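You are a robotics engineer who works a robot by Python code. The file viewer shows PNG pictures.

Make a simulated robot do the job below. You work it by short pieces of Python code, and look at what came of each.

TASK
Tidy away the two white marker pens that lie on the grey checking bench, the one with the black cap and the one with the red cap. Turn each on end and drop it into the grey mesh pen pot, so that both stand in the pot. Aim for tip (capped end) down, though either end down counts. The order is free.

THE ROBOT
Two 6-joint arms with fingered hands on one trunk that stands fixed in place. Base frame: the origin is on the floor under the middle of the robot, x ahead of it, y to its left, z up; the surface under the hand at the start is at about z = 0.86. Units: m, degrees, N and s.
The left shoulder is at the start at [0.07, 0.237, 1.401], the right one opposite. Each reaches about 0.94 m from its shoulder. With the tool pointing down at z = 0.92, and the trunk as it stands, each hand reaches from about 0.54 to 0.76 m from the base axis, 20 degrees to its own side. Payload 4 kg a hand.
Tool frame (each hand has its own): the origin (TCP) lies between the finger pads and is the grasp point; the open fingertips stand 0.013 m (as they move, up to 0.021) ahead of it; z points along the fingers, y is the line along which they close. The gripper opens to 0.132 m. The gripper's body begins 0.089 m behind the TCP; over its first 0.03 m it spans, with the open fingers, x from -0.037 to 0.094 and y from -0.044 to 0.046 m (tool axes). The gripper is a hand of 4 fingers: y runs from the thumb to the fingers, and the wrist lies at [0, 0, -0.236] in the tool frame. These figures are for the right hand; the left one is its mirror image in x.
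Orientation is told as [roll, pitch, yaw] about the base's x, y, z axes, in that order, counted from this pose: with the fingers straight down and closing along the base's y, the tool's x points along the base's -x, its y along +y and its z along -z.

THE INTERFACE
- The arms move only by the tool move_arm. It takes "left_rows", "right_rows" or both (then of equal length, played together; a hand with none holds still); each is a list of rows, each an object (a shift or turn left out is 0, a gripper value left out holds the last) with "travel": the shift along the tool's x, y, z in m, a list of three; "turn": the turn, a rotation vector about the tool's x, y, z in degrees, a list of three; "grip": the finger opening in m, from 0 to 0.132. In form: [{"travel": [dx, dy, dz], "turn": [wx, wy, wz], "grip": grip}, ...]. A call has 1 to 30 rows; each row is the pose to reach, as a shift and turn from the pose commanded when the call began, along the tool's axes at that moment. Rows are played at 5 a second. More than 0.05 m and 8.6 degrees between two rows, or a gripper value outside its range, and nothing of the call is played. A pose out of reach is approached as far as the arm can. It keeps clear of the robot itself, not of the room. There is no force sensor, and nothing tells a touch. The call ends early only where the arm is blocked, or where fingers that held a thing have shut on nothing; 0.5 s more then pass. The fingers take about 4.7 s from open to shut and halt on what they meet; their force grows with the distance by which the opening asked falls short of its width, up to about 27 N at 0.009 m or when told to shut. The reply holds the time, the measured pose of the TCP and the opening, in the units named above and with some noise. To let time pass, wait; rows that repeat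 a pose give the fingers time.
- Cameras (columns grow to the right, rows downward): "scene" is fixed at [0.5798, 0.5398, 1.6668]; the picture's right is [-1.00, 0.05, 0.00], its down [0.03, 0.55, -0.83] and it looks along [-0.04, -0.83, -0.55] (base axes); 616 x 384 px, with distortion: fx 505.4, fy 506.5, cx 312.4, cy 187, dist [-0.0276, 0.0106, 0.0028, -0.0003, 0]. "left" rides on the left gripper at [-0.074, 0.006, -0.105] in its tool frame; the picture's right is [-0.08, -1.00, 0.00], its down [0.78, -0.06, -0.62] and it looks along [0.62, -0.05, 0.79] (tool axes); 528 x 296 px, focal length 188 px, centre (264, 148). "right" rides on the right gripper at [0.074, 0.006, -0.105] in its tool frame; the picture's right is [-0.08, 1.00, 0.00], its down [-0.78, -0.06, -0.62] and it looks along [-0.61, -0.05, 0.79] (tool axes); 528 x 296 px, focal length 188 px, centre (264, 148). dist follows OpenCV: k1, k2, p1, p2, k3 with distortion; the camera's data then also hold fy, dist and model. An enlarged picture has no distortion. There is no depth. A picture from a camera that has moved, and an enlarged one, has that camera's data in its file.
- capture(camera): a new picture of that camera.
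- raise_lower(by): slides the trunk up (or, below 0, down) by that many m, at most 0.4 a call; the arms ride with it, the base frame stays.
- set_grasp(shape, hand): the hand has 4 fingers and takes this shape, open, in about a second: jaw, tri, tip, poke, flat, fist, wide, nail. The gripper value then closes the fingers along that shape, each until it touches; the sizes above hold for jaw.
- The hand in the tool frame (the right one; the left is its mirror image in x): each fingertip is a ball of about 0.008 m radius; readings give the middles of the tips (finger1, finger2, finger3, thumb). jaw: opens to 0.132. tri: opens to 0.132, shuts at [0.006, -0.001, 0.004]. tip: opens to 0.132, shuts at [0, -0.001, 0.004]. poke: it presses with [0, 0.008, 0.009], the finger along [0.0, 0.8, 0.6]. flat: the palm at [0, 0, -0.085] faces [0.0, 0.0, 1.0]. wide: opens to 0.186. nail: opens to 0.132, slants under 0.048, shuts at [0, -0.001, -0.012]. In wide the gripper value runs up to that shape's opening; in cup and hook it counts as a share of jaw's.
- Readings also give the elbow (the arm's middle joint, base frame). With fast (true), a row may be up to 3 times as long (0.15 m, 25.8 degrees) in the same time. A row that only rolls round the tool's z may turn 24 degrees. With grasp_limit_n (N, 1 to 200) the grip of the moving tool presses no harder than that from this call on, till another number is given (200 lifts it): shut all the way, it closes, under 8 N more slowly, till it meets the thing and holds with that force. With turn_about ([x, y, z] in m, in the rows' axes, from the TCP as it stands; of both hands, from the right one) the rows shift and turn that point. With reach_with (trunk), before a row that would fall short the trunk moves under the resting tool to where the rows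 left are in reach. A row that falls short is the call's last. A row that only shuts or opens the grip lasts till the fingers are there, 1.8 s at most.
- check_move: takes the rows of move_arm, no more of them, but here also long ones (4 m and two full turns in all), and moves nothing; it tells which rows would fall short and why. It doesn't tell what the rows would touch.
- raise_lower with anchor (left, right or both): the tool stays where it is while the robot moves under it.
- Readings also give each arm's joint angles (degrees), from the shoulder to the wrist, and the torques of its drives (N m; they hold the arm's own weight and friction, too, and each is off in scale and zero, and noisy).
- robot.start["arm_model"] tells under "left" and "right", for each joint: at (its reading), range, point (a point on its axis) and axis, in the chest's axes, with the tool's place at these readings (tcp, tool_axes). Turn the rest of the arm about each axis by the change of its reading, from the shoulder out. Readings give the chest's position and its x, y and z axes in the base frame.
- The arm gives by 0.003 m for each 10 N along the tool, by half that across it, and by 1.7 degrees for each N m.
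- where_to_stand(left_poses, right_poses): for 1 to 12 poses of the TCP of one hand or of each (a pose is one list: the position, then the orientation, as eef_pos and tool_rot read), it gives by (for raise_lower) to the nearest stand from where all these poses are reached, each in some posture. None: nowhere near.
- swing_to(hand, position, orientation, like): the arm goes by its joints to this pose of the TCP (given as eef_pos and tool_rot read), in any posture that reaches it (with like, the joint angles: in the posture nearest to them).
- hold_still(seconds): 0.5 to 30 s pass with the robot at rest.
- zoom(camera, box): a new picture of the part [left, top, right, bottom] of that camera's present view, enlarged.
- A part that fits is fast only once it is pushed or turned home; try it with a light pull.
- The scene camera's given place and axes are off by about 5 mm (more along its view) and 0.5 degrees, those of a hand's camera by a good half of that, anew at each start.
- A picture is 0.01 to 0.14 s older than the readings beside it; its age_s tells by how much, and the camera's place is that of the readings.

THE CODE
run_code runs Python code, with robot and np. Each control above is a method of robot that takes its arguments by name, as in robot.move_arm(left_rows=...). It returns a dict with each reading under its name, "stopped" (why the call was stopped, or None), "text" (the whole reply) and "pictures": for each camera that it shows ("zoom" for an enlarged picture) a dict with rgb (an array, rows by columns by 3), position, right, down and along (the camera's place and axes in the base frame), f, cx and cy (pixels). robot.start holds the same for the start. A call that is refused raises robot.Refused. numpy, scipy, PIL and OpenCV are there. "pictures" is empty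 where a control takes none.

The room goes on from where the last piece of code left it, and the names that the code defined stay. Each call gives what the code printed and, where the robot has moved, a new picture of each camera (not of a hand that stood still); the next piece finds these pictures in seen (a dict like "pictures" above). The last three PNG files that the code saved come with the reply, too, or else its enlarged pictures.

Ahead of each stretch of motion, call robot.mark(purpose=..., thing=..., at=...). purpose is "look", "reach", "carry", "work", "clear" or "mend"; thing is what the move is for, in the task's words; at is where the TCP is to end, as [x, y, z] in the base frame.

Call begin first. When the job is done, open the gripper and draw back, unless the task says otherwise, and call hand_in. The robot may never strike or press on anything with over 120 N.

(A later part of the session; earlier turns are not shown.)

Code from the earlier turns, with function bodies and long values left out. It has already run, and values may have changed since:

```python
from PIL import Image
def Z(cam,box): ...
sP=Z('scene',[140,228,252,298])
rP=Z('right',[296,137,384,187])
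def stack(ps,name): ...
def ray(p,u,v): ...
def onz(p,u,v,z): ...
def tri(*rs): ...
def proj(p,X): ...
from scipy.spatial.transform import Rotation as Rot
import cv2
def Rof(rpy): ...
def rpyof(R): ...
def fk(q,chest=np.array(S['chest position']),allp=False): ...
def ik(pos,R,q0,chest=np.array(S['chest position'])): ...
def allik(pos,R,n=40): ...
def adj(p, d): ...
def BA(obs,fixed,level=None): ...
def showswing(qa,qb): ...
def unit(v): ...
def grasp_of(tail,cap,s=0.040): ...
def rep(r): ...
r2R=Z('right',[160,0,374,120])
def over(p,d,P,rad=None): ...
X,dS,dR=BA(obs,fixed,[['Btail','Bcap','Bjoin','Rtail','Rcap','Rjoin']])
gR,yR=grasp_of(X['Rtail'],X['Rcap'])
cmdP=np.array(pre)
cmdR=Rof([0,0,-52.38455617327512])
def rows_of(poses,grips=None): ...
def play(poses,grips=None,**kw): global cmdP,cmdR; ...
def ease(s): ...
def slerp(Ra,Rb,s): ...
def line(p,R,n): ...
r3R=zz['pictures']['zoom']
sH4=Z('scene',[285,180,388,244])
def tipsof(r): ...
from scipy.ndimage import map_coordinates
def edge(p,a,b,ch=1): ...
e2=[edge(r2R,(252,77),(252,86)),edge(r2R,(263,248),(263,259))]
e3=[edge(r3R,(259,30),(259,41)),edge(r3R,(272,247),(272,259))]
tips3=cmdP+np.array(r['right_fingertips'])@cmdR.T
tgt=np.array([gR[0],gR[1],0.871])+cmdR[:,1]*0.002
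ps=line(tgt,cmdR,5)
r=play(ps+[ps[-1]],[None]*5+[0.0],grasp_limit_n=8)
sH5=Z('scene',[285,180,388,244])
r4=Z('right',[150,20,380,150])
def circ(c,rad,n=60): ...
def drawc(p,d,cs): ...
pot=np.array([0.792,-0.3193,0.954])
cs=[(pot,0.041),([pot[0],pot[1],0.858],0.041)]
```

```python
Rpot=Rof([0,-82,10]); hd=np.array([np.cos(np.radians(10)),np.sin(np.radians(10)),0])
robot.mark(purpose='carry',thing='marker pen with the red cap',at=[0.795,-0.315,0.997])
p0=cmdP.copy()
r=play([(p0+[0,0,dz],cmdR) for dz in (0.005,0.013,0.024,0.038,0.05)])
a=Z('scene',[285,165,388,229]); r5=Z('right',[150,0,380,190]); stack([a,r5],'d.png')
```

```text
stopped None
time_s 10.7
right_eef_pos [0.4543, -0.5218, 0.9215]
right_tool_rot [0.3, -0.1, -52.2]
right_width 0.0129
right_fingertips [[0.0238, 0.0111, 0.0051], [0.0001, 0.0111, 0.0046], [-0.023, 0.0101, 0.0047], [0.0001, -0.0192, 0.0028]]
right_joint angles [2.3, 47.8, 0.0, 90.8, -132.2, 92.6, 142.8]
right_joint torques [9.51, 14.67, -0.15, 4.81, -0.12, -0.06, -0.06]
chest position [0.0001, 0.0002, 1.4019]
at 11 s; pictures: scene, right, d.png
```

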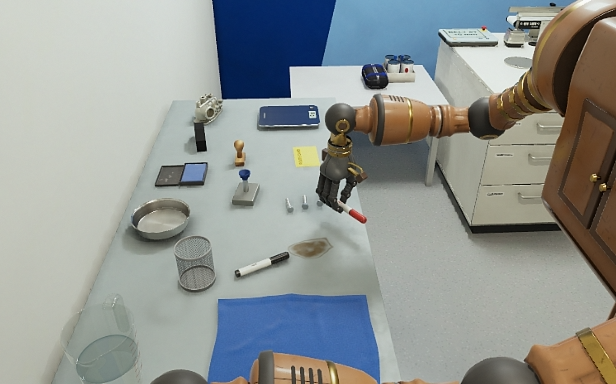

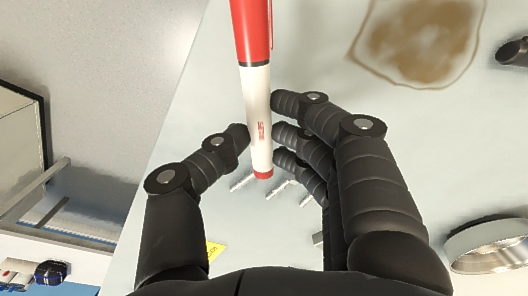

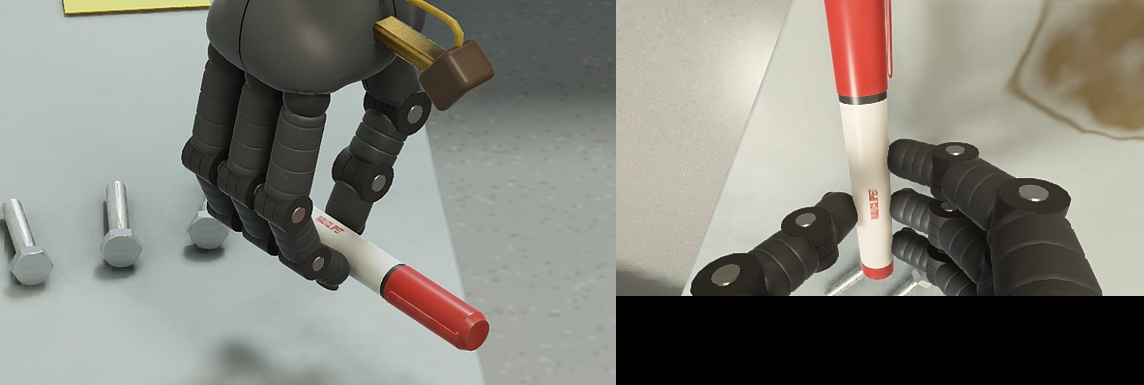

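```python
capT=np.array([0.095,-0.004,0.004]); camT=np.array([0.094,0.006,-0.105])
def bez(P,s):
    P=[np.array(p,float) for p in P]
    while len(P)>1: P=[a*(1-s)+b*s for a,b in zip(P[:-1],P[1:])]
    return P[0]
def audit(ps,q):
    pp,Rp=cmdP,cmdR
    for p,R in ps:
        q,e=ik(p,R,q); P=fk(q,allp=True)[2]
        print(p.round(3),'d %.3f %.1f'%(np.linalg.norm(p-pp),np.degrees(Rot.from_matrix(Rp.T@R).magnitude())),'cap',(p+R@capT).round(3),'cam z %.3f'%(p+R@camT)[2],q.round(0),'%.4f'%e)
        pp,Rp=p,R
    return q
capOver=np.array([pot[0],pot[1],0.98])-0.006*hd
pOver=capOver-Rpot@capT
n=22
ctrl=[cmdP,cmdP+[0.03,0.02,0.11],pOver+[-0.12,-0.07,0.02],pOver]
ps=[(bez(ctrl,ease(s)),slerp(cmdR,Rpot,ease(s))) for s in np.arange(1,n+1)/n]
audit(ps,r['right_joint angles'])
print(robot.check_move(right_rows=rows_of(ps))['text'])
```

```text
[ 0.455 -0.522  0.923] d 0.002 0.6 cap [ 0.394 -0.45   0.918] cam z 1.027 [   2.   48.    0.   91. -132.   92.  143.] 0.0000
[ 0.457 -0.521  0.929] d 0.006 1.7 cap [ 0.394 -0.45   0.922] cam z 1.031 [   1.   49.    0.   93. -132.   91.  143.] 0.0000
[ 0.46  -0.519  0.937] d 0.010 2.7 cap [ 0.396 -0.449  0.927] cam z 1.036 [  -0.   51.    0.   95. -131.   89.  144.] 0.0000
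[ 0.466 -0.515  0.949] d 0.013 3.6 cap [ 0.4   -0.448  0.934] cam z 1.043 [  -2.   53.    0.   99. -131.   86.  145.] 0.0000
[ 0.474 -0.51   0.962] d 0.016 4.4 cap [ 0.407 -0.445  0.941] cam z 1.049 [  -4.   55.    0.  102. -131.   83.  145.] 0.0000
[ 0.486 -0.503  0.976] d 0.020 5.1 cap [ 0.418 -0.442  0.949] cam z 1.056 [  -5.   56.    0.  105. -132.   80.  146.] 0.0000
[ 0.5   -0.493  0.991] d 0.023 5.6 cap [ 0.432 -0.437  0.957] cam z 1.061 [  -5.   56.    0.  108. -134.   77.  146.] 0.0000
[ 0.519 -0.482  1.007] d 0.026 6.1 cap [ 0.45  -0.431  0.965] cam z 1.065 [  -5.   56.    0.  110. -137.   75.  145.] 0.0000
[ 0.54  -0.469  1.021] d 0.029 6.4 cap [ 0.473 -0.423  0.971] cam z 1.067 [  -3.   53.    0.  112. -141.   73.  142.] 0.0000
[ 0.564 -0.454  1.035] d 0.032 6.7 cap [ 0.5   -0.414  0.977] cam z 1.067 [  -1.   49.    0.  113. -146.   70.  138.] 0.0000
[ 0.591 -0.437  1.047] d 0.033 6.8 cap [ 0.53  -0.404  0.982] cam z 1.065 [   1.   44.    0.  112. -151.   68.  132.] 0.0000
[ 0.618 -0.421  1.057] d 0.034 6.8 cap [ 0.562 -0.393  0.985] cam z 1.061 [   3.   39.    0.  111. -155.   64.  126.] 0.0000
[ 0.646 -0.403  1.065] d 0.034 6.7 cap [ 0.595 -0.382  0.988] cam z 1.055 [   6.   34.    0.  109. -158.   59.  120.] 0.0000
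[ 0.674 -0.387  1.071] d 0.033 6.4 cap [ 0.629 -0.37   0.989] cam z 1.048 [   8.   29.    0.  105. -159.   53.  113.] 0.0000
[ 0.7   -0.371  1.075] d 0.031 6.1 cap [ 0.661 -0.36   0.989] cam z 1.040 [  10.   25.    0.  101. -159.   47.  105.] 0.0000
[ 0.723 -0.357  1.077] d 0.028 5.6 cap [ 0.691 -0.35   0.988] cam z 1.031 [  12.   22.    0.   97. -158.   41.   98.] 0.0000
[ 0.744 -0.345  1.078] d 0.024 5.1 cap [ 0.718 -0.341  0.987] cam z 1.022 [  14.   20.    0.   92. -154.   35.   89.] 0.0000
[ 0.762 -0.334  1.078] d 0.020 4.4 cap [ 0.742 -0.334  0.985] cam z 1.014 [  16.   18.    0.   88. -149.   29.   80.] 0.0000
[ 0.776 -0.326  1.077] d 0.016 3.6 cap [ 0.76  -0.328  0.983] cam z 1.007 [  18.   16.    0.   84. -142.   25.   70.] 0.0000
[ 0.786 -0.32   1.076] d 0.012 2.7 cap [ 0.774 -0.324  0.982] cam z 1.001 [  19.   16.    0.   80. -134.   23.   60.] 0.0000
[ 0.792 -0.316  1.075] d 0.007 1.7 cap [ 0.783 -0.321  0.98 ] cam z 0.997 [  20.   15.    0.   78. -129.   21.   53.] 0.0000
[ 0.795 -0.315  1.075] d 0.003 0.6 cap [ 0.786 -0.32   0.98 ] cam z 0.996 [  21.   15.    0.   77. -126.   21.   50.] 0.0000
every row is in reach
right fingertips at the last pose, as now bent (base frame): [[0.794, -0.304, 1.051], [0.797, -0.303, 1.074], [0.801, -0.303, 1.097], [0.801, -0.333, 1.074]]
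at 11 s; pictures: scene
```

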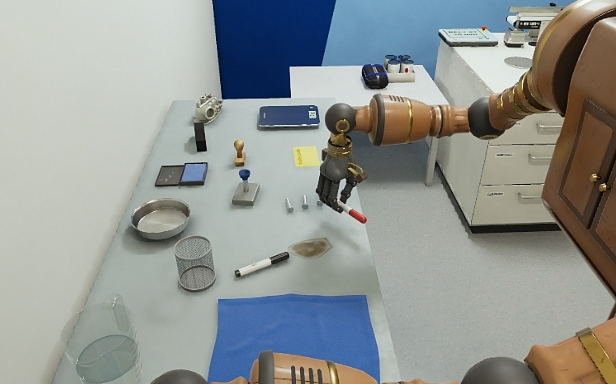

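```python
r=play(ps)
a=Z('scene',[110,165,310,300]); b=Z('right',[120,0,420,190]); stack([drawc(a,dS,cs),drawc(b,dR,cs)],'d.png')
```

```text
stopped stopped in row 10 (right hand): the held thing left the tool; the commanded pose is now the measured one
time_s 13.1
right_eef_pos [0.5615, -0.4552, 1.035]
right_tool_rot [13.8, -33.2, -34.4]
right_width 0.0001
right_fingertips [[0.0231, 0.0052, 0.0059], [-0.0005, 0.0047, 0.0051], [-0.023, 0.0052, 0.0048], [-0.0001, -0.0112, 0.0026]]
right_joint angles [-1.2, 49.2, 0.0, 112.4, -145.5, 71.5, 138.3]
right_joint torques [8.29, 13.45, 0.27, 5.21, -0.41, -0.63, 0.07]
chest position [0.0004, -0.0003, 1.4014]
at 13 s; pictures: scene, right, d.png
```

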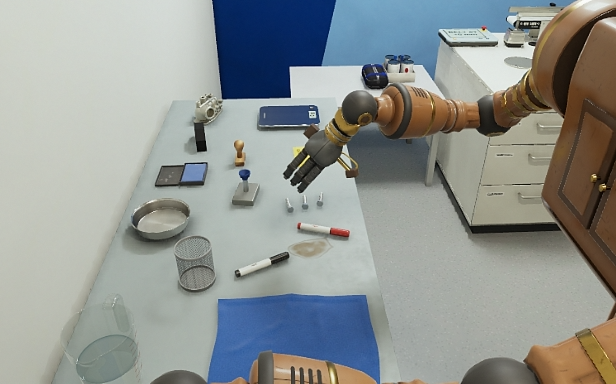

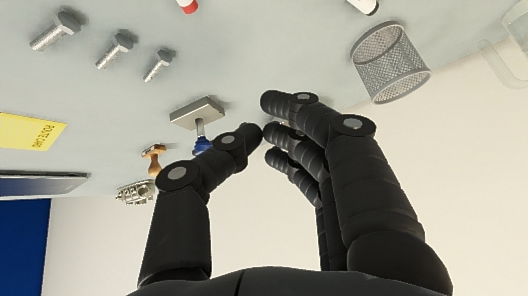

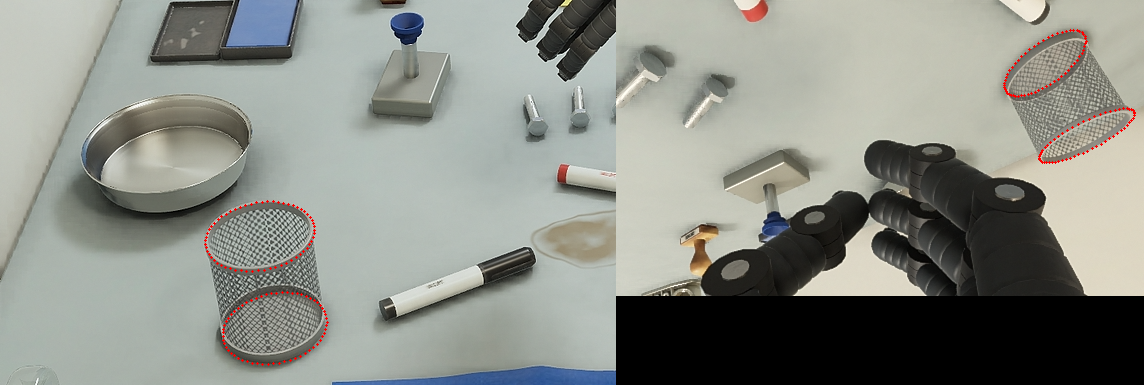

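```python
print(r['text'][:400])
cmdP=np.array(r['right_eef_pos']);cmdR=Rof(r['right_tool_rot'])
sR2=Z('scene',[272,190,375,254]); sB2=Z('scene',[210,232,313,296])
stack([sR2,sB2],'a.png')
def big(p,box,k=3):
    im=Image.fromarray(p['rgb']).crop(box); return {'rgb':np.array(im.resize((im.width*k,im.height*k),Image.LANCZOS))}
stack([big(r4,(130,50,380,296)),big(r5,(150,60,350,296),3)],'b.png')
for p,v,ul,ur in ((r2R,88,234,272),(r3R,42,230,289),(r4,115,205,273),(r5,110,224,272)):
    L=edge(p,(ul-5,v),(ul+5,v),0);Rr_=edge(p,(ur-5,v-3),(ur+5,v-3),0)
    q=adj(p,dR);o,d1=ray(q,*L);o,d2=ray(q,*Rr_)
    ang=np.arccos(d1@d2);dm=unit(d1+d2)
    print(L,Rr_,np.degrees(ang),'cam z',o[2],[ (round(D/2/np.sin(ang/2)*-dm[2],4)) for D in (0.0165,0.017,0.0175)])
c=Z('right',[170,70,390,200]); d=Z('scene',[265,135,368,199]); stack([c,d],'c.png')
```

```text
time_s: 13.1
left_eef_pos: [0.6989, 0.2375, 0.9681]
left_tool_rot: [0.0, 0.1, 0.0]
left_width: 0.1321
left_shape: jaw
left_fingertips: [[-0.0236, 0.0746, 0.0049], [-0.0005, 0.0735, 0.0049], [0.0225, 0.0746, 0.0049], [0.0003, -0.0763, 0.004]]
left_joint angles: [47.7, 0.0, 0.0, 51.2, 0.0, -98.9, 90.0]
left_joint torques: [22.44, 0.69, 0.22, 7.73, -0.08, 0.17, 0.24]
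left_elbow: [0.3556, 0.2347, 1.18
[233.3216  88.    ] [271.4724  85.    ] 4.044036707740508 cam z 1.103671513728656 [np.float64(0.2319), np.float64(0.2389), np.float64(0.246)]
[230.2261  42.    ] [287.6683  39.    ] 6.921935045054104 cam z 1.002473952160267 [np.float64(0.1333), np.float64(0.1373), np.float64(0.1414)]
[203.5176 115.    ] [272.4724 112.    ] 8.487332085347235 cam z 0.9774798883859025 [np.float64(0.1071), np.float64(0.1103), np.float64(0.1136)]
[224.0251 110.    ] [270.5176 107.    ] 8.372548594673537 cam z 1.0245751465459496 [np.float64(0.1086), np.float64(0.1119), np.float64(0.1152)]
at 13 s; pictures: a.png, b.png, c.png
```

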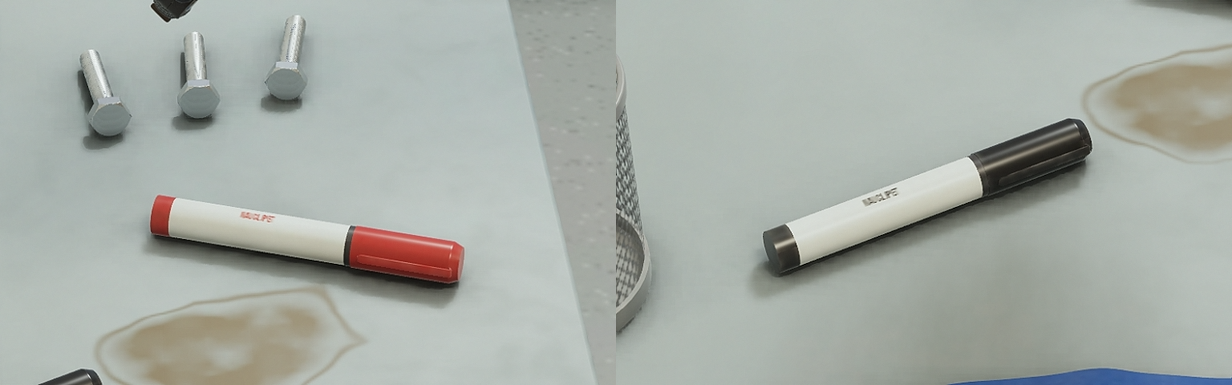

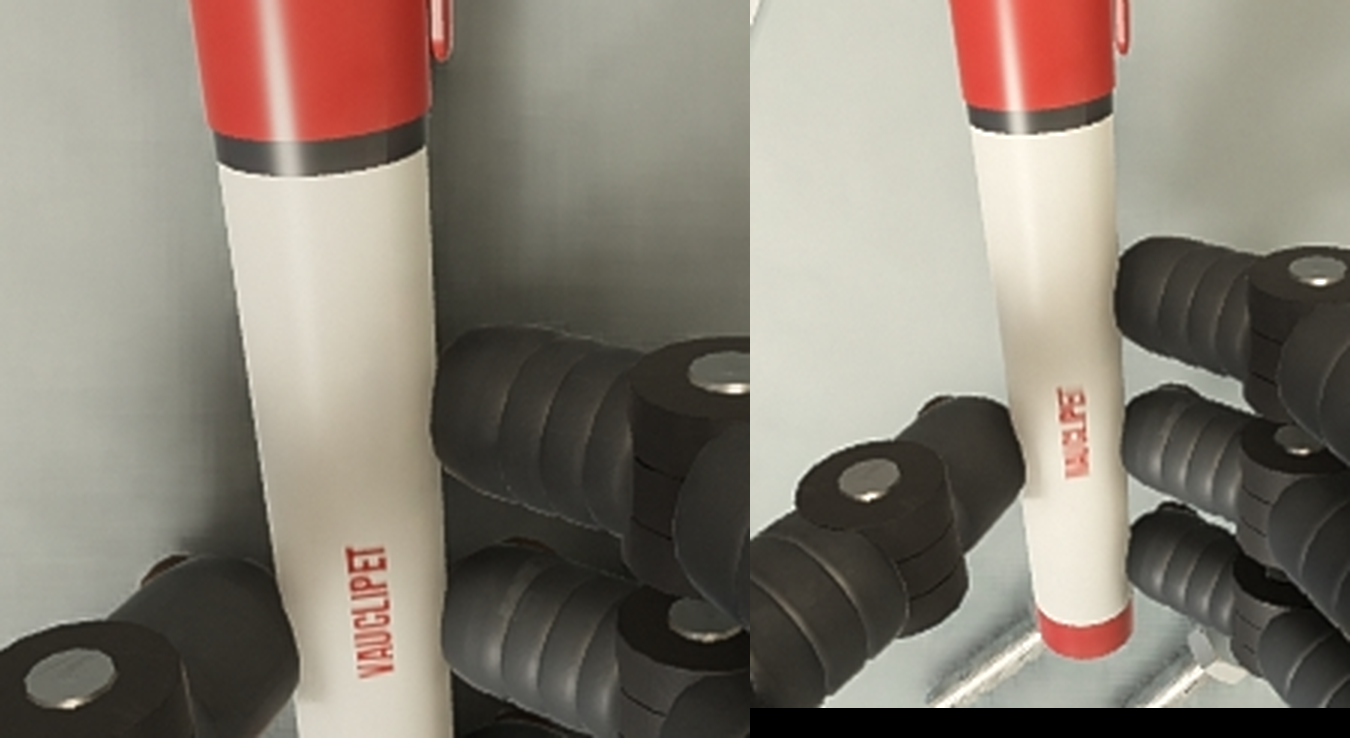

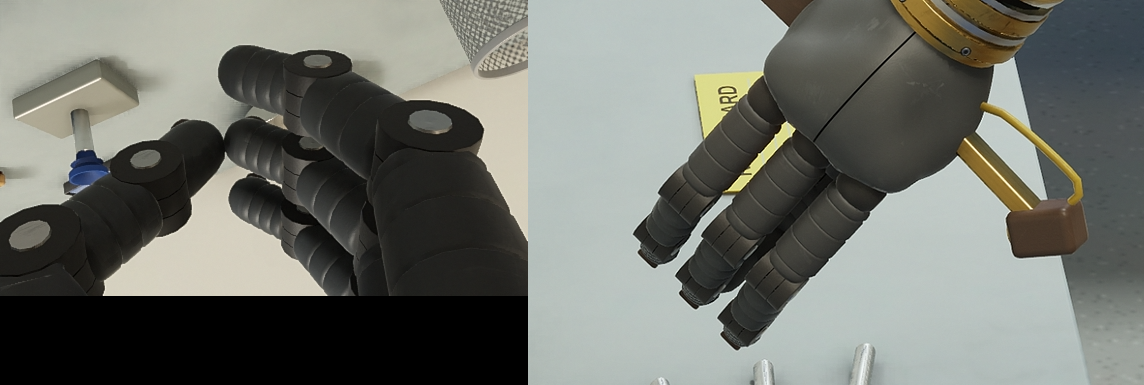

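```python
pa=adj(sR2,dS); Rt=onz(pa,156,215,0.867); Rc=onz(pa,459,264,0.867); print(Rt,Rc,np.linalg.norm(Rt-Rc))
gR,yR=grasp_of(Rt,Rc,0.058); print(gR,yR)
for z in (0.91,0.865): print(ik(np.array([gR[0],gR[1],z]),Rof([0,0,yR]),r['right_joint angles']))
robot.mark(purpose='mend',thing='marker pen with the red cap',at=[float(gR[0]),float(gR[1]),0.868])
r=robot.set_grasp(shape='nail',hand='right'); rep(r)
cmdP=(cmdP+np.array(r['right_eef_pos']))/2; cmdR=slerp(cmdR,Rof(r['right_tool_rot']),.5)
n=18; end=np.array([gR[0],gR[1],0.90]); Rg=Rof([0,0,yR])
ps=[(bez([cmdP,end+[0,0,.06],end],ease(s)),slerp(cmdR,Rg,ease(min(1,s*1.3)))) for s in np.arange(1,n+1)/n]
r=play(ps,[0.029]*n)
a=Z('scene',[262,185,365,249]); r6=Z('right',[150,20,400,220]); stack([a,r6],'d.png')
```

```text
[ 0.5571 -0.498   0.867 ] [ 0.4294 -0.4579  0.867 ] 0.1338625728766295
[ 0.5018 -0.4806  0.867 ] -17.403461211018175
(array([  11.9035,   35.7844,    0.    ,   85.2748, -144.69  ,   98.0772,  104.6163]), np.float64(3.360845138639577e-10))
(array([  11.742 ,   32.6033,    0.    ,   79.1709, -148.1164,   92.5942,  101.5881]), np.float64(6.993112417875085e-10))
stopped None
time_s 14.0
right_eef_pos [0.5615, -0.457, 1.0341]
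right_tool_rot [13.9, -33.3, -34.5]
right_width 0.132
right_fingertips [[0.023, 0.0978, -0.0085], [0.0001, 0.0705, 0.0063], [-0.0233, 0.0963, -0.0063], [0.0002, -0.0696, 0.0055]]
right_joint angles [-1.2, 49.3, 0.0, 112.4, -145.4, 71.5, 138.4]
right_joint torques [8.67, 13.86, 0.21, 5.15, -0.41, -0.52, 0.06]
chest position [-0.0003, 0.0002, 1.4014]
stopped None
time_s 17.9
right_eef_pos [0.5014, -0.4808, 0.899]
right_tool_rot [0.0, -0.2, -17.4]
right_width 0.0303
right_fingertips [[0.0231, 0.1026, -0.0116], [0.0007, 0.0223, -0.0112], [-0.0226, 0.0989, -0.0093], [0.0002, -0.0242, -0.0118]]
right_joint angles [11.6, 35.1, 0.0, 84.2, -145.5, 96.6, 104.0]
right_joint torques [12.54, 11.42, -0.42, 6.61, -0.23, -0.12, -0.09]
chest position [-0.0003, 0.0003, 1.4014]
at 18 s; pictures: scene, right, d.png
```

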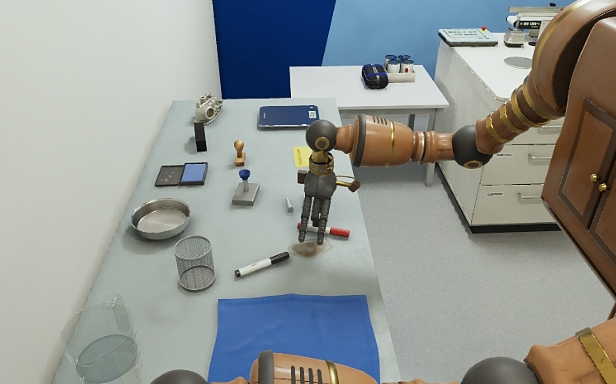

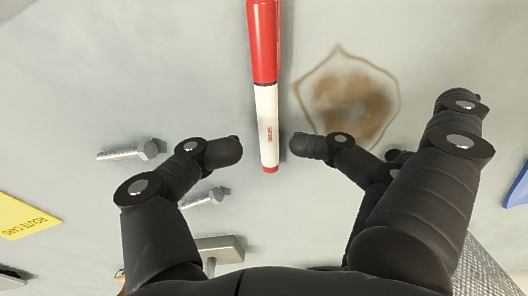

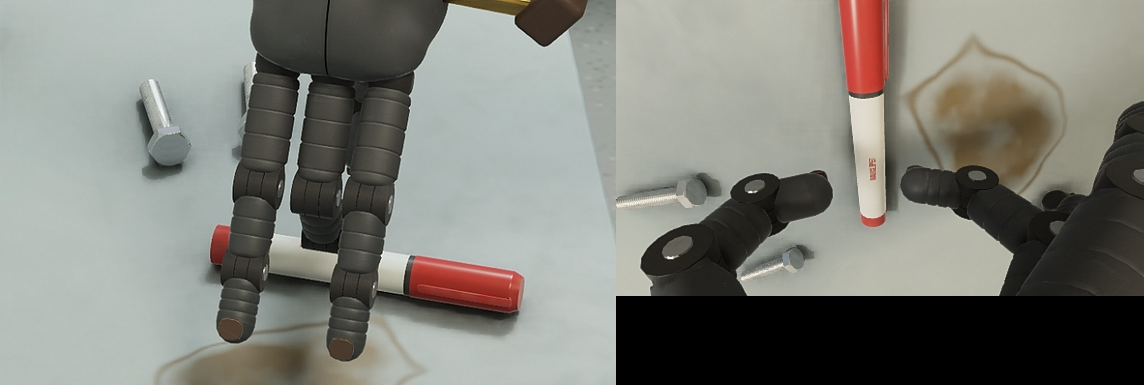

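```python
r7=Z('right',[195,105,345,189]); stack([big(r7,(0,0,528,296),2)],'d.png')
camA=np.stack([r2R['right'],r2R['down'],r2R['along']],1)
def pen_in_tool(p,rows,D=0.0168):
    q=adj(p,dR)
    for v,ul,ur in rows:
        L=edge(p,(ul-5,v),(ul+5,v),0);Rr_=edge(p,(ur-5,v-2),(ur+5,v-2),0)
        o,d1=ray(q,*L);o,d2=ray(q,*Rr_); d1=cmdR.T@d1; d2=cmdR.T@d2; o=cmdR.T@(o-cmdP)
        a1=np.arctan2(d1[1],d1[2]);a2=np.arctan2(d2[1],d2[2]); dist=D/2/np.sin((a2-a1)/2); am=(a1+a2)/2
        dm=d1+d2
        print(L,Rr_,'x %.4f y %.4f z %.4f'%(o[0]+dm[0]/dm[2]*dist*np.cos(am),o[1]+dist*np.sin(am),o[2]+dist*np.cos(am)),'cam',o)
pen_in_tool(r6,[(104,234,269),(205,245,269)])
for uv in ((252,97),(258,224)): print(cmdR.T@(onz(adj(r6,dR),*uv,.867)-cmdP))
for uv in ((75,193),(176,260)): print('bolt',cmdR.T@(onz(adj(r6,dR),*uv,.867)-cmdP))
print('black cap',cmdR.T@(X['Bcap']-cmdP))
```

```text
[233.2714 104.    ] [267.3668 102.    ] x 0.0224 y 0.0010 z 0.0316 cam [ 0.0745  0.0041 -0.1025]
[243.1156 205.    ] [269.5276 203.    ] x -0.0430 y 0.0003 z 0.0305 cam [ 0.0745  0.0041 -0.1025]
[0.0249 0.002  0.033 ]
[-0.0637  0.0004  0.033 ]
bolt [-0.0279 -0.113   0.033 ]
bolt [-0.0988 -0.0653  0.033 ]
black cap [-0.0501  0.1151  0.0335]
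at 18 s; pictures: d.png
```

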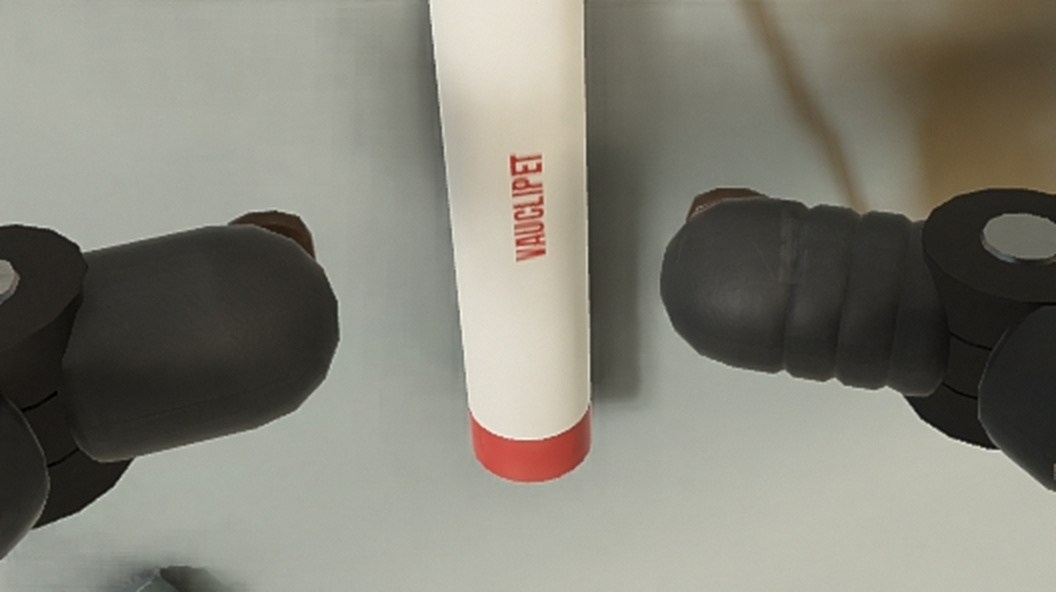

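```python
tgt=cmdP+cmdR@[-0.003,0.0015,0]; tgt[2]=0.8555
t0=np.array(r['right_joint torques'])
r=play(line(tgt,cmdR,7))
def force(r,t0):
    q=np.array(r['right_joint angles']); J=np.array([(fk(q+np.eye(7)[i]*.1)[0]-fk(q)[0])/np.radians(.1) for i in (0,1,3)])
    dt=(np.array(r['right_joint torques'])-t0)[[0,1,3]]; return -(J[:,2]@dt)/(J[:,2]@J[:,2])
print('force',force(r,t0),'fk',fk(r['right_joint angles'])[0])
r7=Z('right',[195,105,345,189]);a=Z('scene',[262,195,365,259]); stack([a,r7],'d.png')
```

```text
stopped None
time_s 19.8
right_eef_pos [0.5059, -0.4814, 0.856]
right_tool_rot [0.2, -0.1, -17.4]
right_width 0.0295
right_fingertips [[0.0231, 0.1026, -0.0116], [0.0007, 0.0223, -0.0112], [-0.0235, 0.1001, -0.0106], [-0.0003, -0.0235, -0.0134]]
right_joint angles [12.5, 31.8, 0.0, 77.1, -148.9, 91.2, 100.6]
right_joint torques [10.5, 10.49, 0.62, 5.68, -0.25, 0.02, 0.03]
chest position [-0.0006, 0.0007, 1.4015]
force 4.145292487350188 fk [ 0.5063 -0.4812  0.8568]
at 20 s; pictures: scene, right, d.png
```

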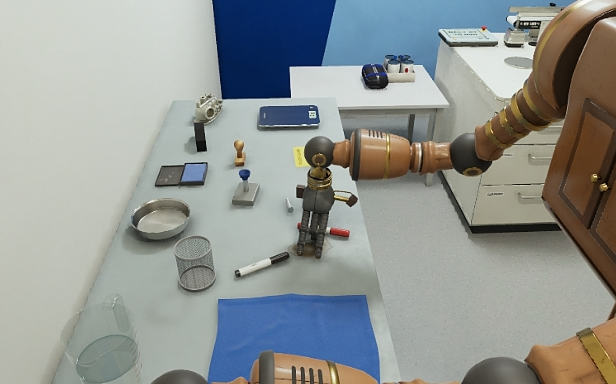

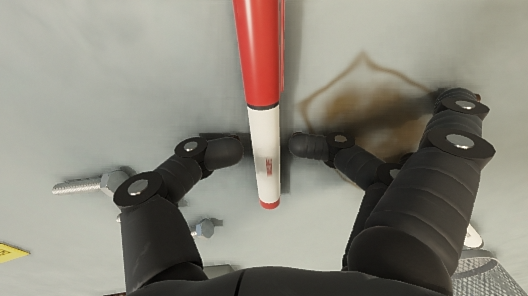

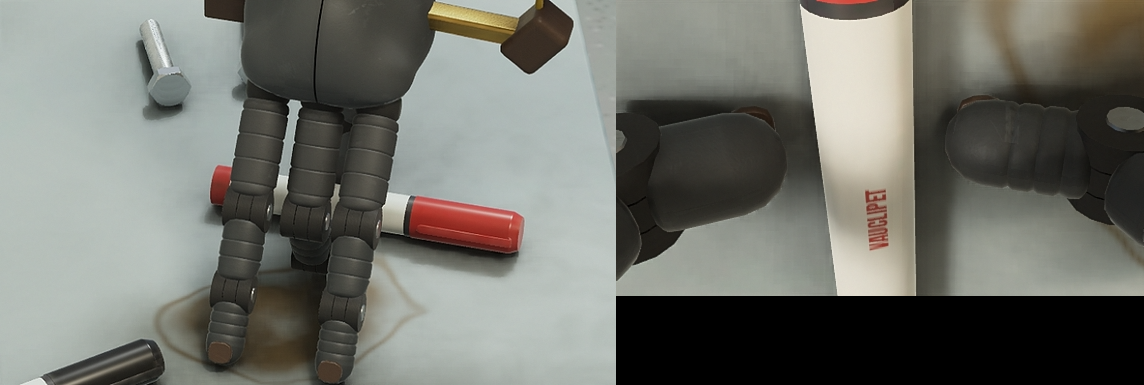

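```python
pen_in_tool(r7,[(30,187,297),(280,219,300)])
p=cmdP+[0,0,-0.001]
r=play([(p,cmdR),(p,cmdR)],[0.0,0.0],grasp_limit_n=5)
r8=Z('right',[195,105,345,189]);a=Z('scene',[262,195,365,259]); stack([a,r8],'d.png')
```

```text
[186.5226  30.    ] [295.7688  28.    ] x 0.0249 y -0.0021 z -0.0123 cam [ 0.0738  0.0017 -0.1044]
[219.0754 280.    ] [299.5729 278.    ] x -0.0338 y -0.0027 z -0.0122 cam [ 0.0738  0.0017 -0.1044]
stopped None
time_s 20.7
right_eef_pos [0.5056, -0.4814, 0.8561]
right_tool_rot [0.0, -0.3, -17.4]
right_width 0.0154
right_fingertips [[0.0231, 0.1026, -0.0116], [0.0, 0.0137, -0.0117], [-0.0221, 0.1016, -0.0112], [-0.0005, -0.0183, -0.0121]]
right_joint angles [12.5, 31.7, 0.0, 77.2, -149.3, 91.3, 100.7]
right_joint torques [10.66, 8.74, 0.06, 5.18, -0.05, -0.13, 0.04]
chest position [-0.0003, 0.0, 1.4018]
at 21 s; pictures: scene, right, d.png
```

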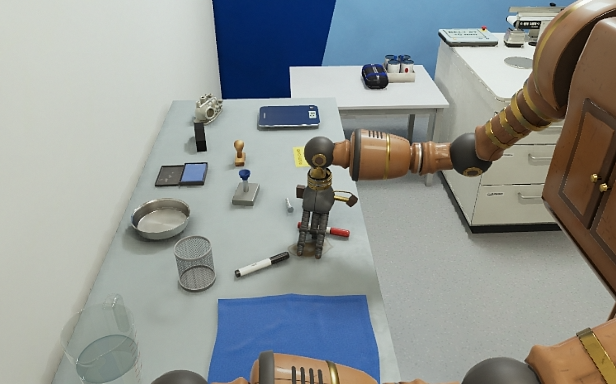

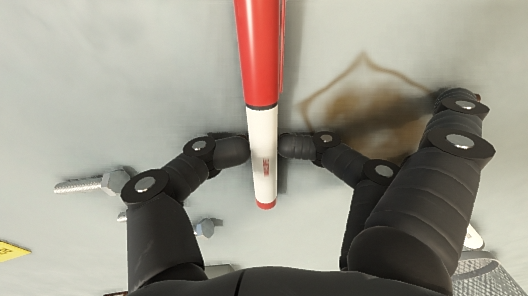

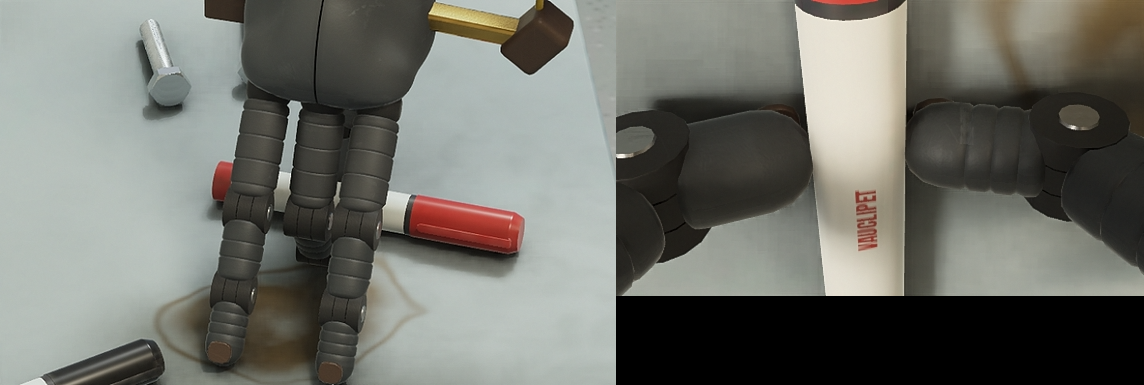

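```python
def auto_pen(p,vs,uc):
    rows=[]
    for v,u in zip(vs,uc):
        l=p['rgb'][v-1,:,0].astype(float); g=np.convolve(l,[1,1,0,-1,-1],'same')
        ul=u-75+np.argmax(g[u-75:u-15]); ur=u+15+np.argmin(g[u+15:u+75]); rows.append((v,int(ul),int(ur)))
    pen_in_tool(p,rows)
auto_pen(r8,(35,280),(236,249))
robot.mark(purpose='carry',thing='marker pen with the red cap',at=[0.808,-0.315,0.985])
p0=cmdP.copy()
r=play([(p0+[0,0,dz],cmdR) for dz in (0.008,0.016,0.024,0.032)])
r9=Z('right',[195,105,345,189]);a=Z('scene',[262,185,365,249]); stack([a,r9],'d.png'); auto_pen(r9,(35,280),(236,249))
```

```text
[181.4774  35.    ] [290.1256  33.    ] x 0.0242 y -0.0022 z -0.0128 cam [ 0.0737  0.0029 -0.105 ]
[207.4271 280.    ] [287.6231 278.    ] x -0.0340 y -0.0045 z -0.0122 cam [ 0.0737  0.0029 -0.105 ]
stopped None
time_s 22.0
right_eef_pos [0.504, -0.4795, 0.8858]
right_tool_rot [0.0, -0.1, -17.3]
right_width 0.0131
right_fingertips [[0.0226, 0.0867, 0.0004], [-0.0001, 0.013, -0.0107], [-0.0232, 0.0888, -0.0009], [0.0001, -0.0176, -0.0135]]
right_joint angles [12.1, 33.8, 0.0, 81.9, -146.8, 95.2, 102.9]
right_joint torques [12.76, 11.45, -0.38, 6.4, -0.24, 0.04, -0.11]
chest position [0.0001, 0.0008, 1.4014]
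[177.4271  35.    ] [284.8744  33.    ] x 0.0250 y -0.0031 z -0.0096 cam [ 0.0749  0.0026 -0.103 ]
[206.1256 280.    ] [276.2714 278.    ] x -0.0479 y -0.0071 z 0.0033 cam [ 0.0749  0.0026 -0.103 ]
at 22 s; pictures: scene, right, d.png
```

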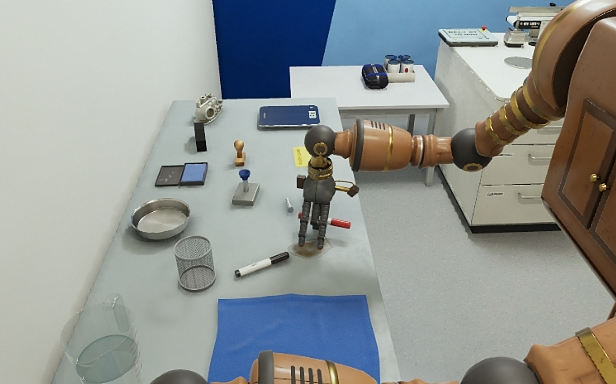

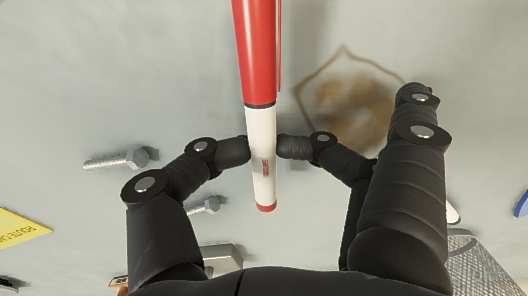

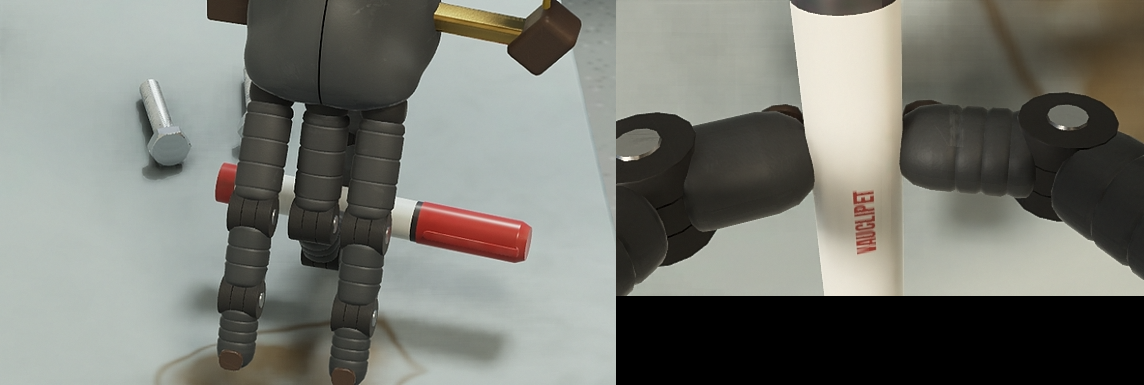

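```python
r=robot.hold_still(seconds=2); rep(r)
r10=Z('right',[195,105,345,189]);a=Z('scene',[262,185,365,249]); stack([a,r10],'d.png')
for p in (r8,r9,r10): pen_in_tool(p,[(35,179,287 ),(60,181,287)])
```

```text
stopped None
time_s 24.0
right_eef_pos [0.504, -0.4795, 0.8855]
right_tool_rot [0.0, -0.1, -17.3]
right_width 0.0131
right_fingertips [[0.0226, 0.0828, 0.0004], [-0.0001, 0.013, -0.0107], [-0.0228, 0.0828, 0.0021], [0.0001, -0.0176, -0.0135]]
right_joint angles [12.1, 33.8, 0.0, 81.9, -146.9, 95.2, 102.9]
right_joint torques [12.48, 11.6, -0.04, 6.5, -0.18, 0.03, 0.04]
chest position [0.0002, 0.0008, 1.4014]
[181.4874  35.    ] [290.191  33.   ] x 0.0242 y -0.0022 z 0.0192 cam [ 0.0737  0.0029 -0.073 ]
[184.4422  60.    ] [289.8392  58.    ] x 0.0195 y -0.0024 z 0.0196 cam [ 0.0737  0.0029 -0.073 ]
[177.4171  35.    ] [285.0151  33.    ] x 0.0251 y -0.0031 z -0.0098 cam [ 0.0749  0.0026 -0.103 ]
[180.0704  60.    ] [285.4171  58.    ] x 0.0208 y -0.0032 z -0.0103 cam [ 0.0749  0.0026 -0.103 ]
[177.4171  35.    ] [284.9648  33.    ] x 0.0250 y -0.0030 z -0.0095 cam [ 0.0748  0.0027 -0.1028]
[180.4221  60.    ] [285.4171  58.    ] x 0.0206 y -0.0031 z -0.0097 cam [ 0.0748  0.0027 -0.1028]
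at 24 s; pictures: scene, d.png
```

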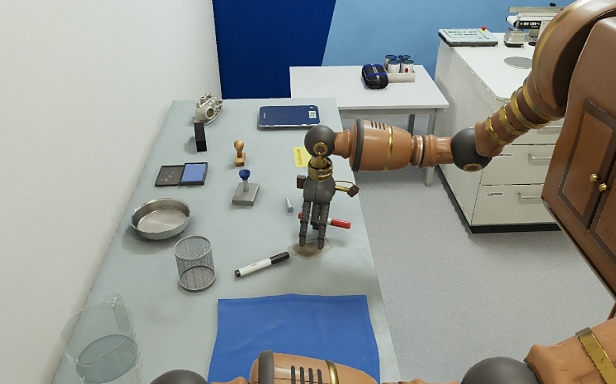

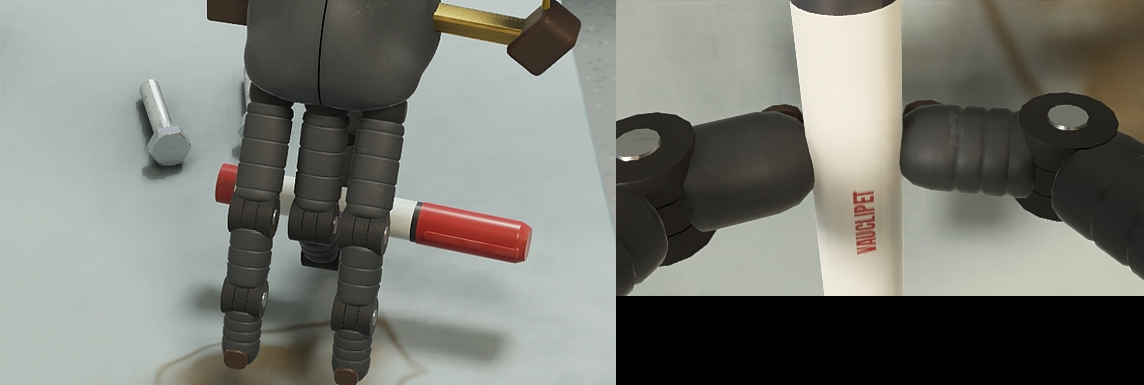

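```python
capT=np.array([0.073,-0.001,-0.011])
capOver=np.array([pot[0],pot[1],0.98])-0.006*hd
pOver=capOver-Rpot@capT
n=24
ctrl=[cmdP,cmdP+[0.02,0.0,0.12],pOver+[-0.11,-0.07,0.02],pOver]
ps=[(bez(ctrl,ease(s)),slerp(cmdR,Rpot,ease(s))) for s in np.arange(1,n+1)/n]
audit(ps,r['right_joint angles'])
print(robot.check_move(right_rows=rows_of(ps))['text'])
```

```text
[ 0.505 -0.48   0.888] d 0.002 0.4 cap [ 0.435 -0.459  0.899] cam z 0.993 [  12.   34.    0.   82. -147.   95.  103.] 0.0000
[ 0.506 -0.48   0.894] d 0.005 1.3 cap [ 0.436 -0.46   0.902] cam z 0.996 [  11.   35.    0.   84. -146.   95.  103.] 0.0000
[ 0.508 -0.48   0.902] d 0.008 2.0 cap [ 0.438 -0.46   0.908] cam z 1.001 [  10.   36.    0.   86. -144.   93.  104.] 0.0000
[ 0.512 -0.479  0.912] d 0.011 2.7 cap [ 0.441 -0.46   0.916] cam z 1.007 [   9.   37.    0.   89. -143.   92.  105.] 0.0000
[ 0.517 -0.477  0.925] d 0.014 3.3 cap [ 0.446 -0.459  0.924] cam z 1.014 [   7.   39.    0.   92. -141.   90.  106.] 0.0000
[ 0.525 -0.474  0.939] d 0.016 3.8 cap [ 0.453 -0.457  0.933] cam z 1.021 [   6.   41.    0.   95. -140.   87.  107.] 0.0000
[ 0.535 -0.469  0.953] d 0.018 4.2 cap [ 0.463 -0.454  0.943] cam z 1.027 [   5.   42.    0.   97. -139.   84.  108.] 0.0000
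[ 0.547 -0.463  0.968] d 0.020 4.6 cap [ 0.477 -0.45   0.952] cam z 1.033 [   4.   43.    0.  100. -139.   80.  108.] 0.0000
[ 0.563 -0.456  0.983] d 0.023 4.9 cap [ 0.493 -0.444  0.961] cam z 1.037 [   4.   43.    0.  102. -139.   77.  108.] 0.0000
[ 0.581 -0.446  0.997] d 0.024 5.1 cap [ 0.513 -0.436  0.969] cam z 1.039 [   4.   42.    0.  103. -141.   73.  108.] 0.0000
[ 0.601 -0.436  1.01 ] d 0.026 5.3 cap [ 0.535 -0.427  0.976] cam z 1.040 [   5.   41.    0.  103. -142.   69.  106.] 0.0000
[ 0.622 -0.424  1.021] d 0.027 5.3 cap [ 0.56  -0.418  0.982] cam z 1.039 [   6.   38.    0.  103. -144.   65.  104.] 0.0000
[ 0.645 -0.412  1.031] d 0.028 5.3 cap [ 0.586 -0.407  0.986] cam z 1.036 [   8.   35.    0.  102. -147.   61.  102.] 0.0000
[ 0.668 -0.399  1.039] d 0.028 5.3 cap [ 0.613 -0.396  0.989] cam z 1.032 [   9.   32.    0.  100. -148.   56.   98.] 0.0000
[ 0.69  -0.386  1.045] d 0.027 5.1 cap [ 0.641 -0.384  0.991] cam z 1.026 [  11.   29.    0.   98. -149.   51.   94.] 0.0000
[ 0.712 -0.373  1.05 ] d 0.026 4.9 cap [ 0.667 -0.373  0.991] cam z 1.019 [  12.   26.    0.   95. -150.   46.   90.] 0.0000
[ 0.733 -0.361  1.053] d 0.024 4.6 cap [ 0.692 -0.362  0.991] cam z 1.011 [  14.   23.    0.   91. -149.   40.   85.] 0.0000
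[ 0.751 -0.35   1.054] d 0.022 4.2 cap [ 0.715 -0.352  0.99 ] cam z 1.003 [  16.   20.    0.   87. -147.   35.   79.] 0.0000
[ 0.768 -0.34   1.054] d 0.019 3.8 cap [ 0.736 -0.343  0.988] cam z 0.996 [  18.   18.    0.   83. -143.   30.   72.] 0.0000
[ 0.781 -0.332  1.054] d 0.016 3.3 cap [ 0.753 -0.335  0.986] cam z 0.988 [  19.   17.    0.   79. -137.   26.   64.] 0.0000
[ 0.792 -0.325  1.053] d 0.013 2.7 cap [ 0.767 -0.329  0.984] cam z 0.982 [  21.   15.    0.   76. -130.   22.   55.] 0.0000
[ 0.8   -0.32   1.052] d 0.009 2.0 cap [ 0.777 -0.324  0.982] cam z 0.977 [  22.   14.    0.   73. -123.   20.   46.] 0.0000
[ 0.805 -0.317  1.051] d 0.006 1.3 cap [ 0.784 -0.321  0.98 ] cam z 0.973 [  23.   14.    0.   71. -118.   19.   40.] 0.0000
[ 0.807 -0.316  1.051] d 0.002 0.4 cap [ 0.786 -0.32   0.98 ] cam z 0.972 [  23.   14.    0.   70. -116.   19.   38.] 0.0000
every row is in reach
right fingertips at the last pose, as now bent (base frame): [[0.79, -0.235, 1.027], [0.793, -0.305, 1.052], [0.797, -0.233, 1.073], [0.797, -0.336, 1.052]]
at 24 s; pictures: scene
```

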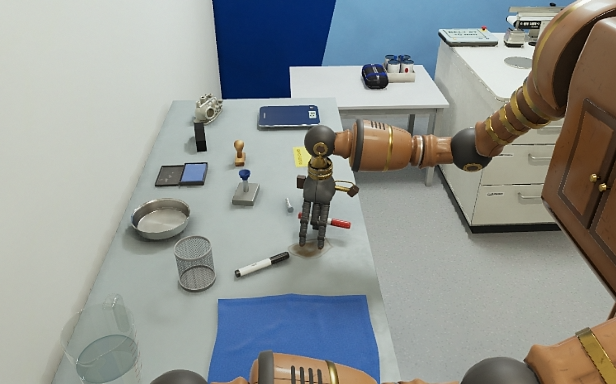

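```python
r=play(ps)
a=Z('scene',[110,165,310,300]); b=Z('right',[120,0,420,220]); stack([a,drawc(b,dR,cs)],'d.png')
```

```text
stopped None
time_s 29.0
right_eef_pos [0.8082, -0.3159, 1.0498]
right_tool_rot [0.9, -81.8, 8.8]
right_width 0.0131
right_fingertips [[0.0237, 0.0824, 0.0012], [-0.0001, 0.013, -0.0107], [-0.0228, 0.0828, 0.0021], [0.0001, -0.0176, -0.0135]]
right_joint angles [23.0, 13.6, 0.0, 70.0, -116.7, 18.5, 38.8]
right_joint torques [17.33, 4.62, 0.58, 9.24, 0.04, -0.62, 0.16]
chest position [0.0002, 0.001, 1.4014]
at 29 s; pictures: scene, right, d.png
```

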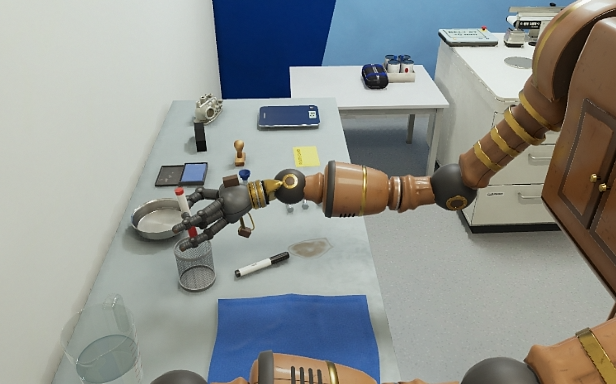

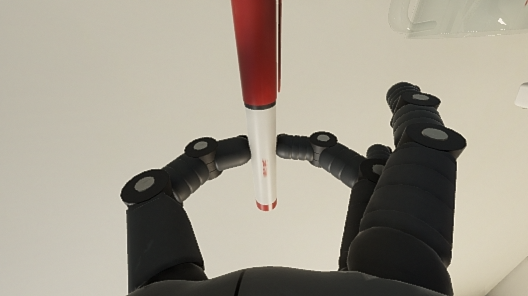

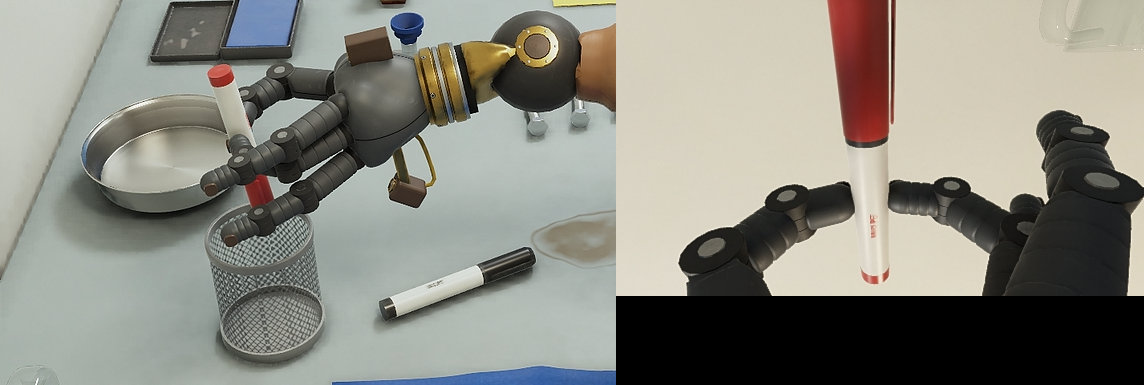

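```python
tgt=cmdP+cmdR@[0.070,0,0.002]
robot.mark(purpose='carry',thing='marker pen with the red cap',at=[float(a) for a in tgt])
r=play(line(tgt,cmdR,8))
a=Z('scene',[130,195,290,295])
if r['stopped'] is None and r['right_width']>0.01:
    robot.mark(purpose='clear',thing='marker pen with the red cap',at=[float(a) for a in tgt])
    r=play([(cmdP,cmdR)],[0.044])
b=Z('scene',[130,195,290,295]); stack([a,b],'d.png')
```

```text
stopped None
time_s 31.1
right_eef_pos [0.798, -0.3182, 0.9785]
right_tool_rot [1.2, -81.9, 8.7]
right_width 0.0131
right_fingertips [[0.0237, 0.0824, 0.0012], [-0.0001, 0.013, -0.0107], [-0.0228, 0.0828, 0.0021], [0.0001, -0.0176, -0.0135]]
right_joint angles [23.1, 12.3, 0.0, 58.2, -80.4, 16.1, -0.3]
right_joint torques [17.47, 4.34, -0.43, 9.16, 0.03, -0.07, 0.12]
chest position [0.0002, 0.0008, 1.4014]
stopped None
time_s 32.6
right_eef_pos [0.7981, -0.3182, 0.9787]
right_tool_rot [1.0, -81.7, 8.7]
right_width 0.0421
right_fingertips [[0.0228, 0.1017, -0.0125], [0.0004, 0.0297, -0.0108], [-0.0234, 0.1027, -0.0112], [0.0002, -0.0319, -0.0133]]
right_joint angles [23.1, 12.3, 0.0, 58.2, -80.6, 16.1, -0.2]
right_joint torques [17.2, 4.37, -0.2, 8.52, 0.14, 0.02, 0.03]
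chest position [0.0002, 0.0009, 1.4014]
at 33 s; pictures: scene, right, d.png
```

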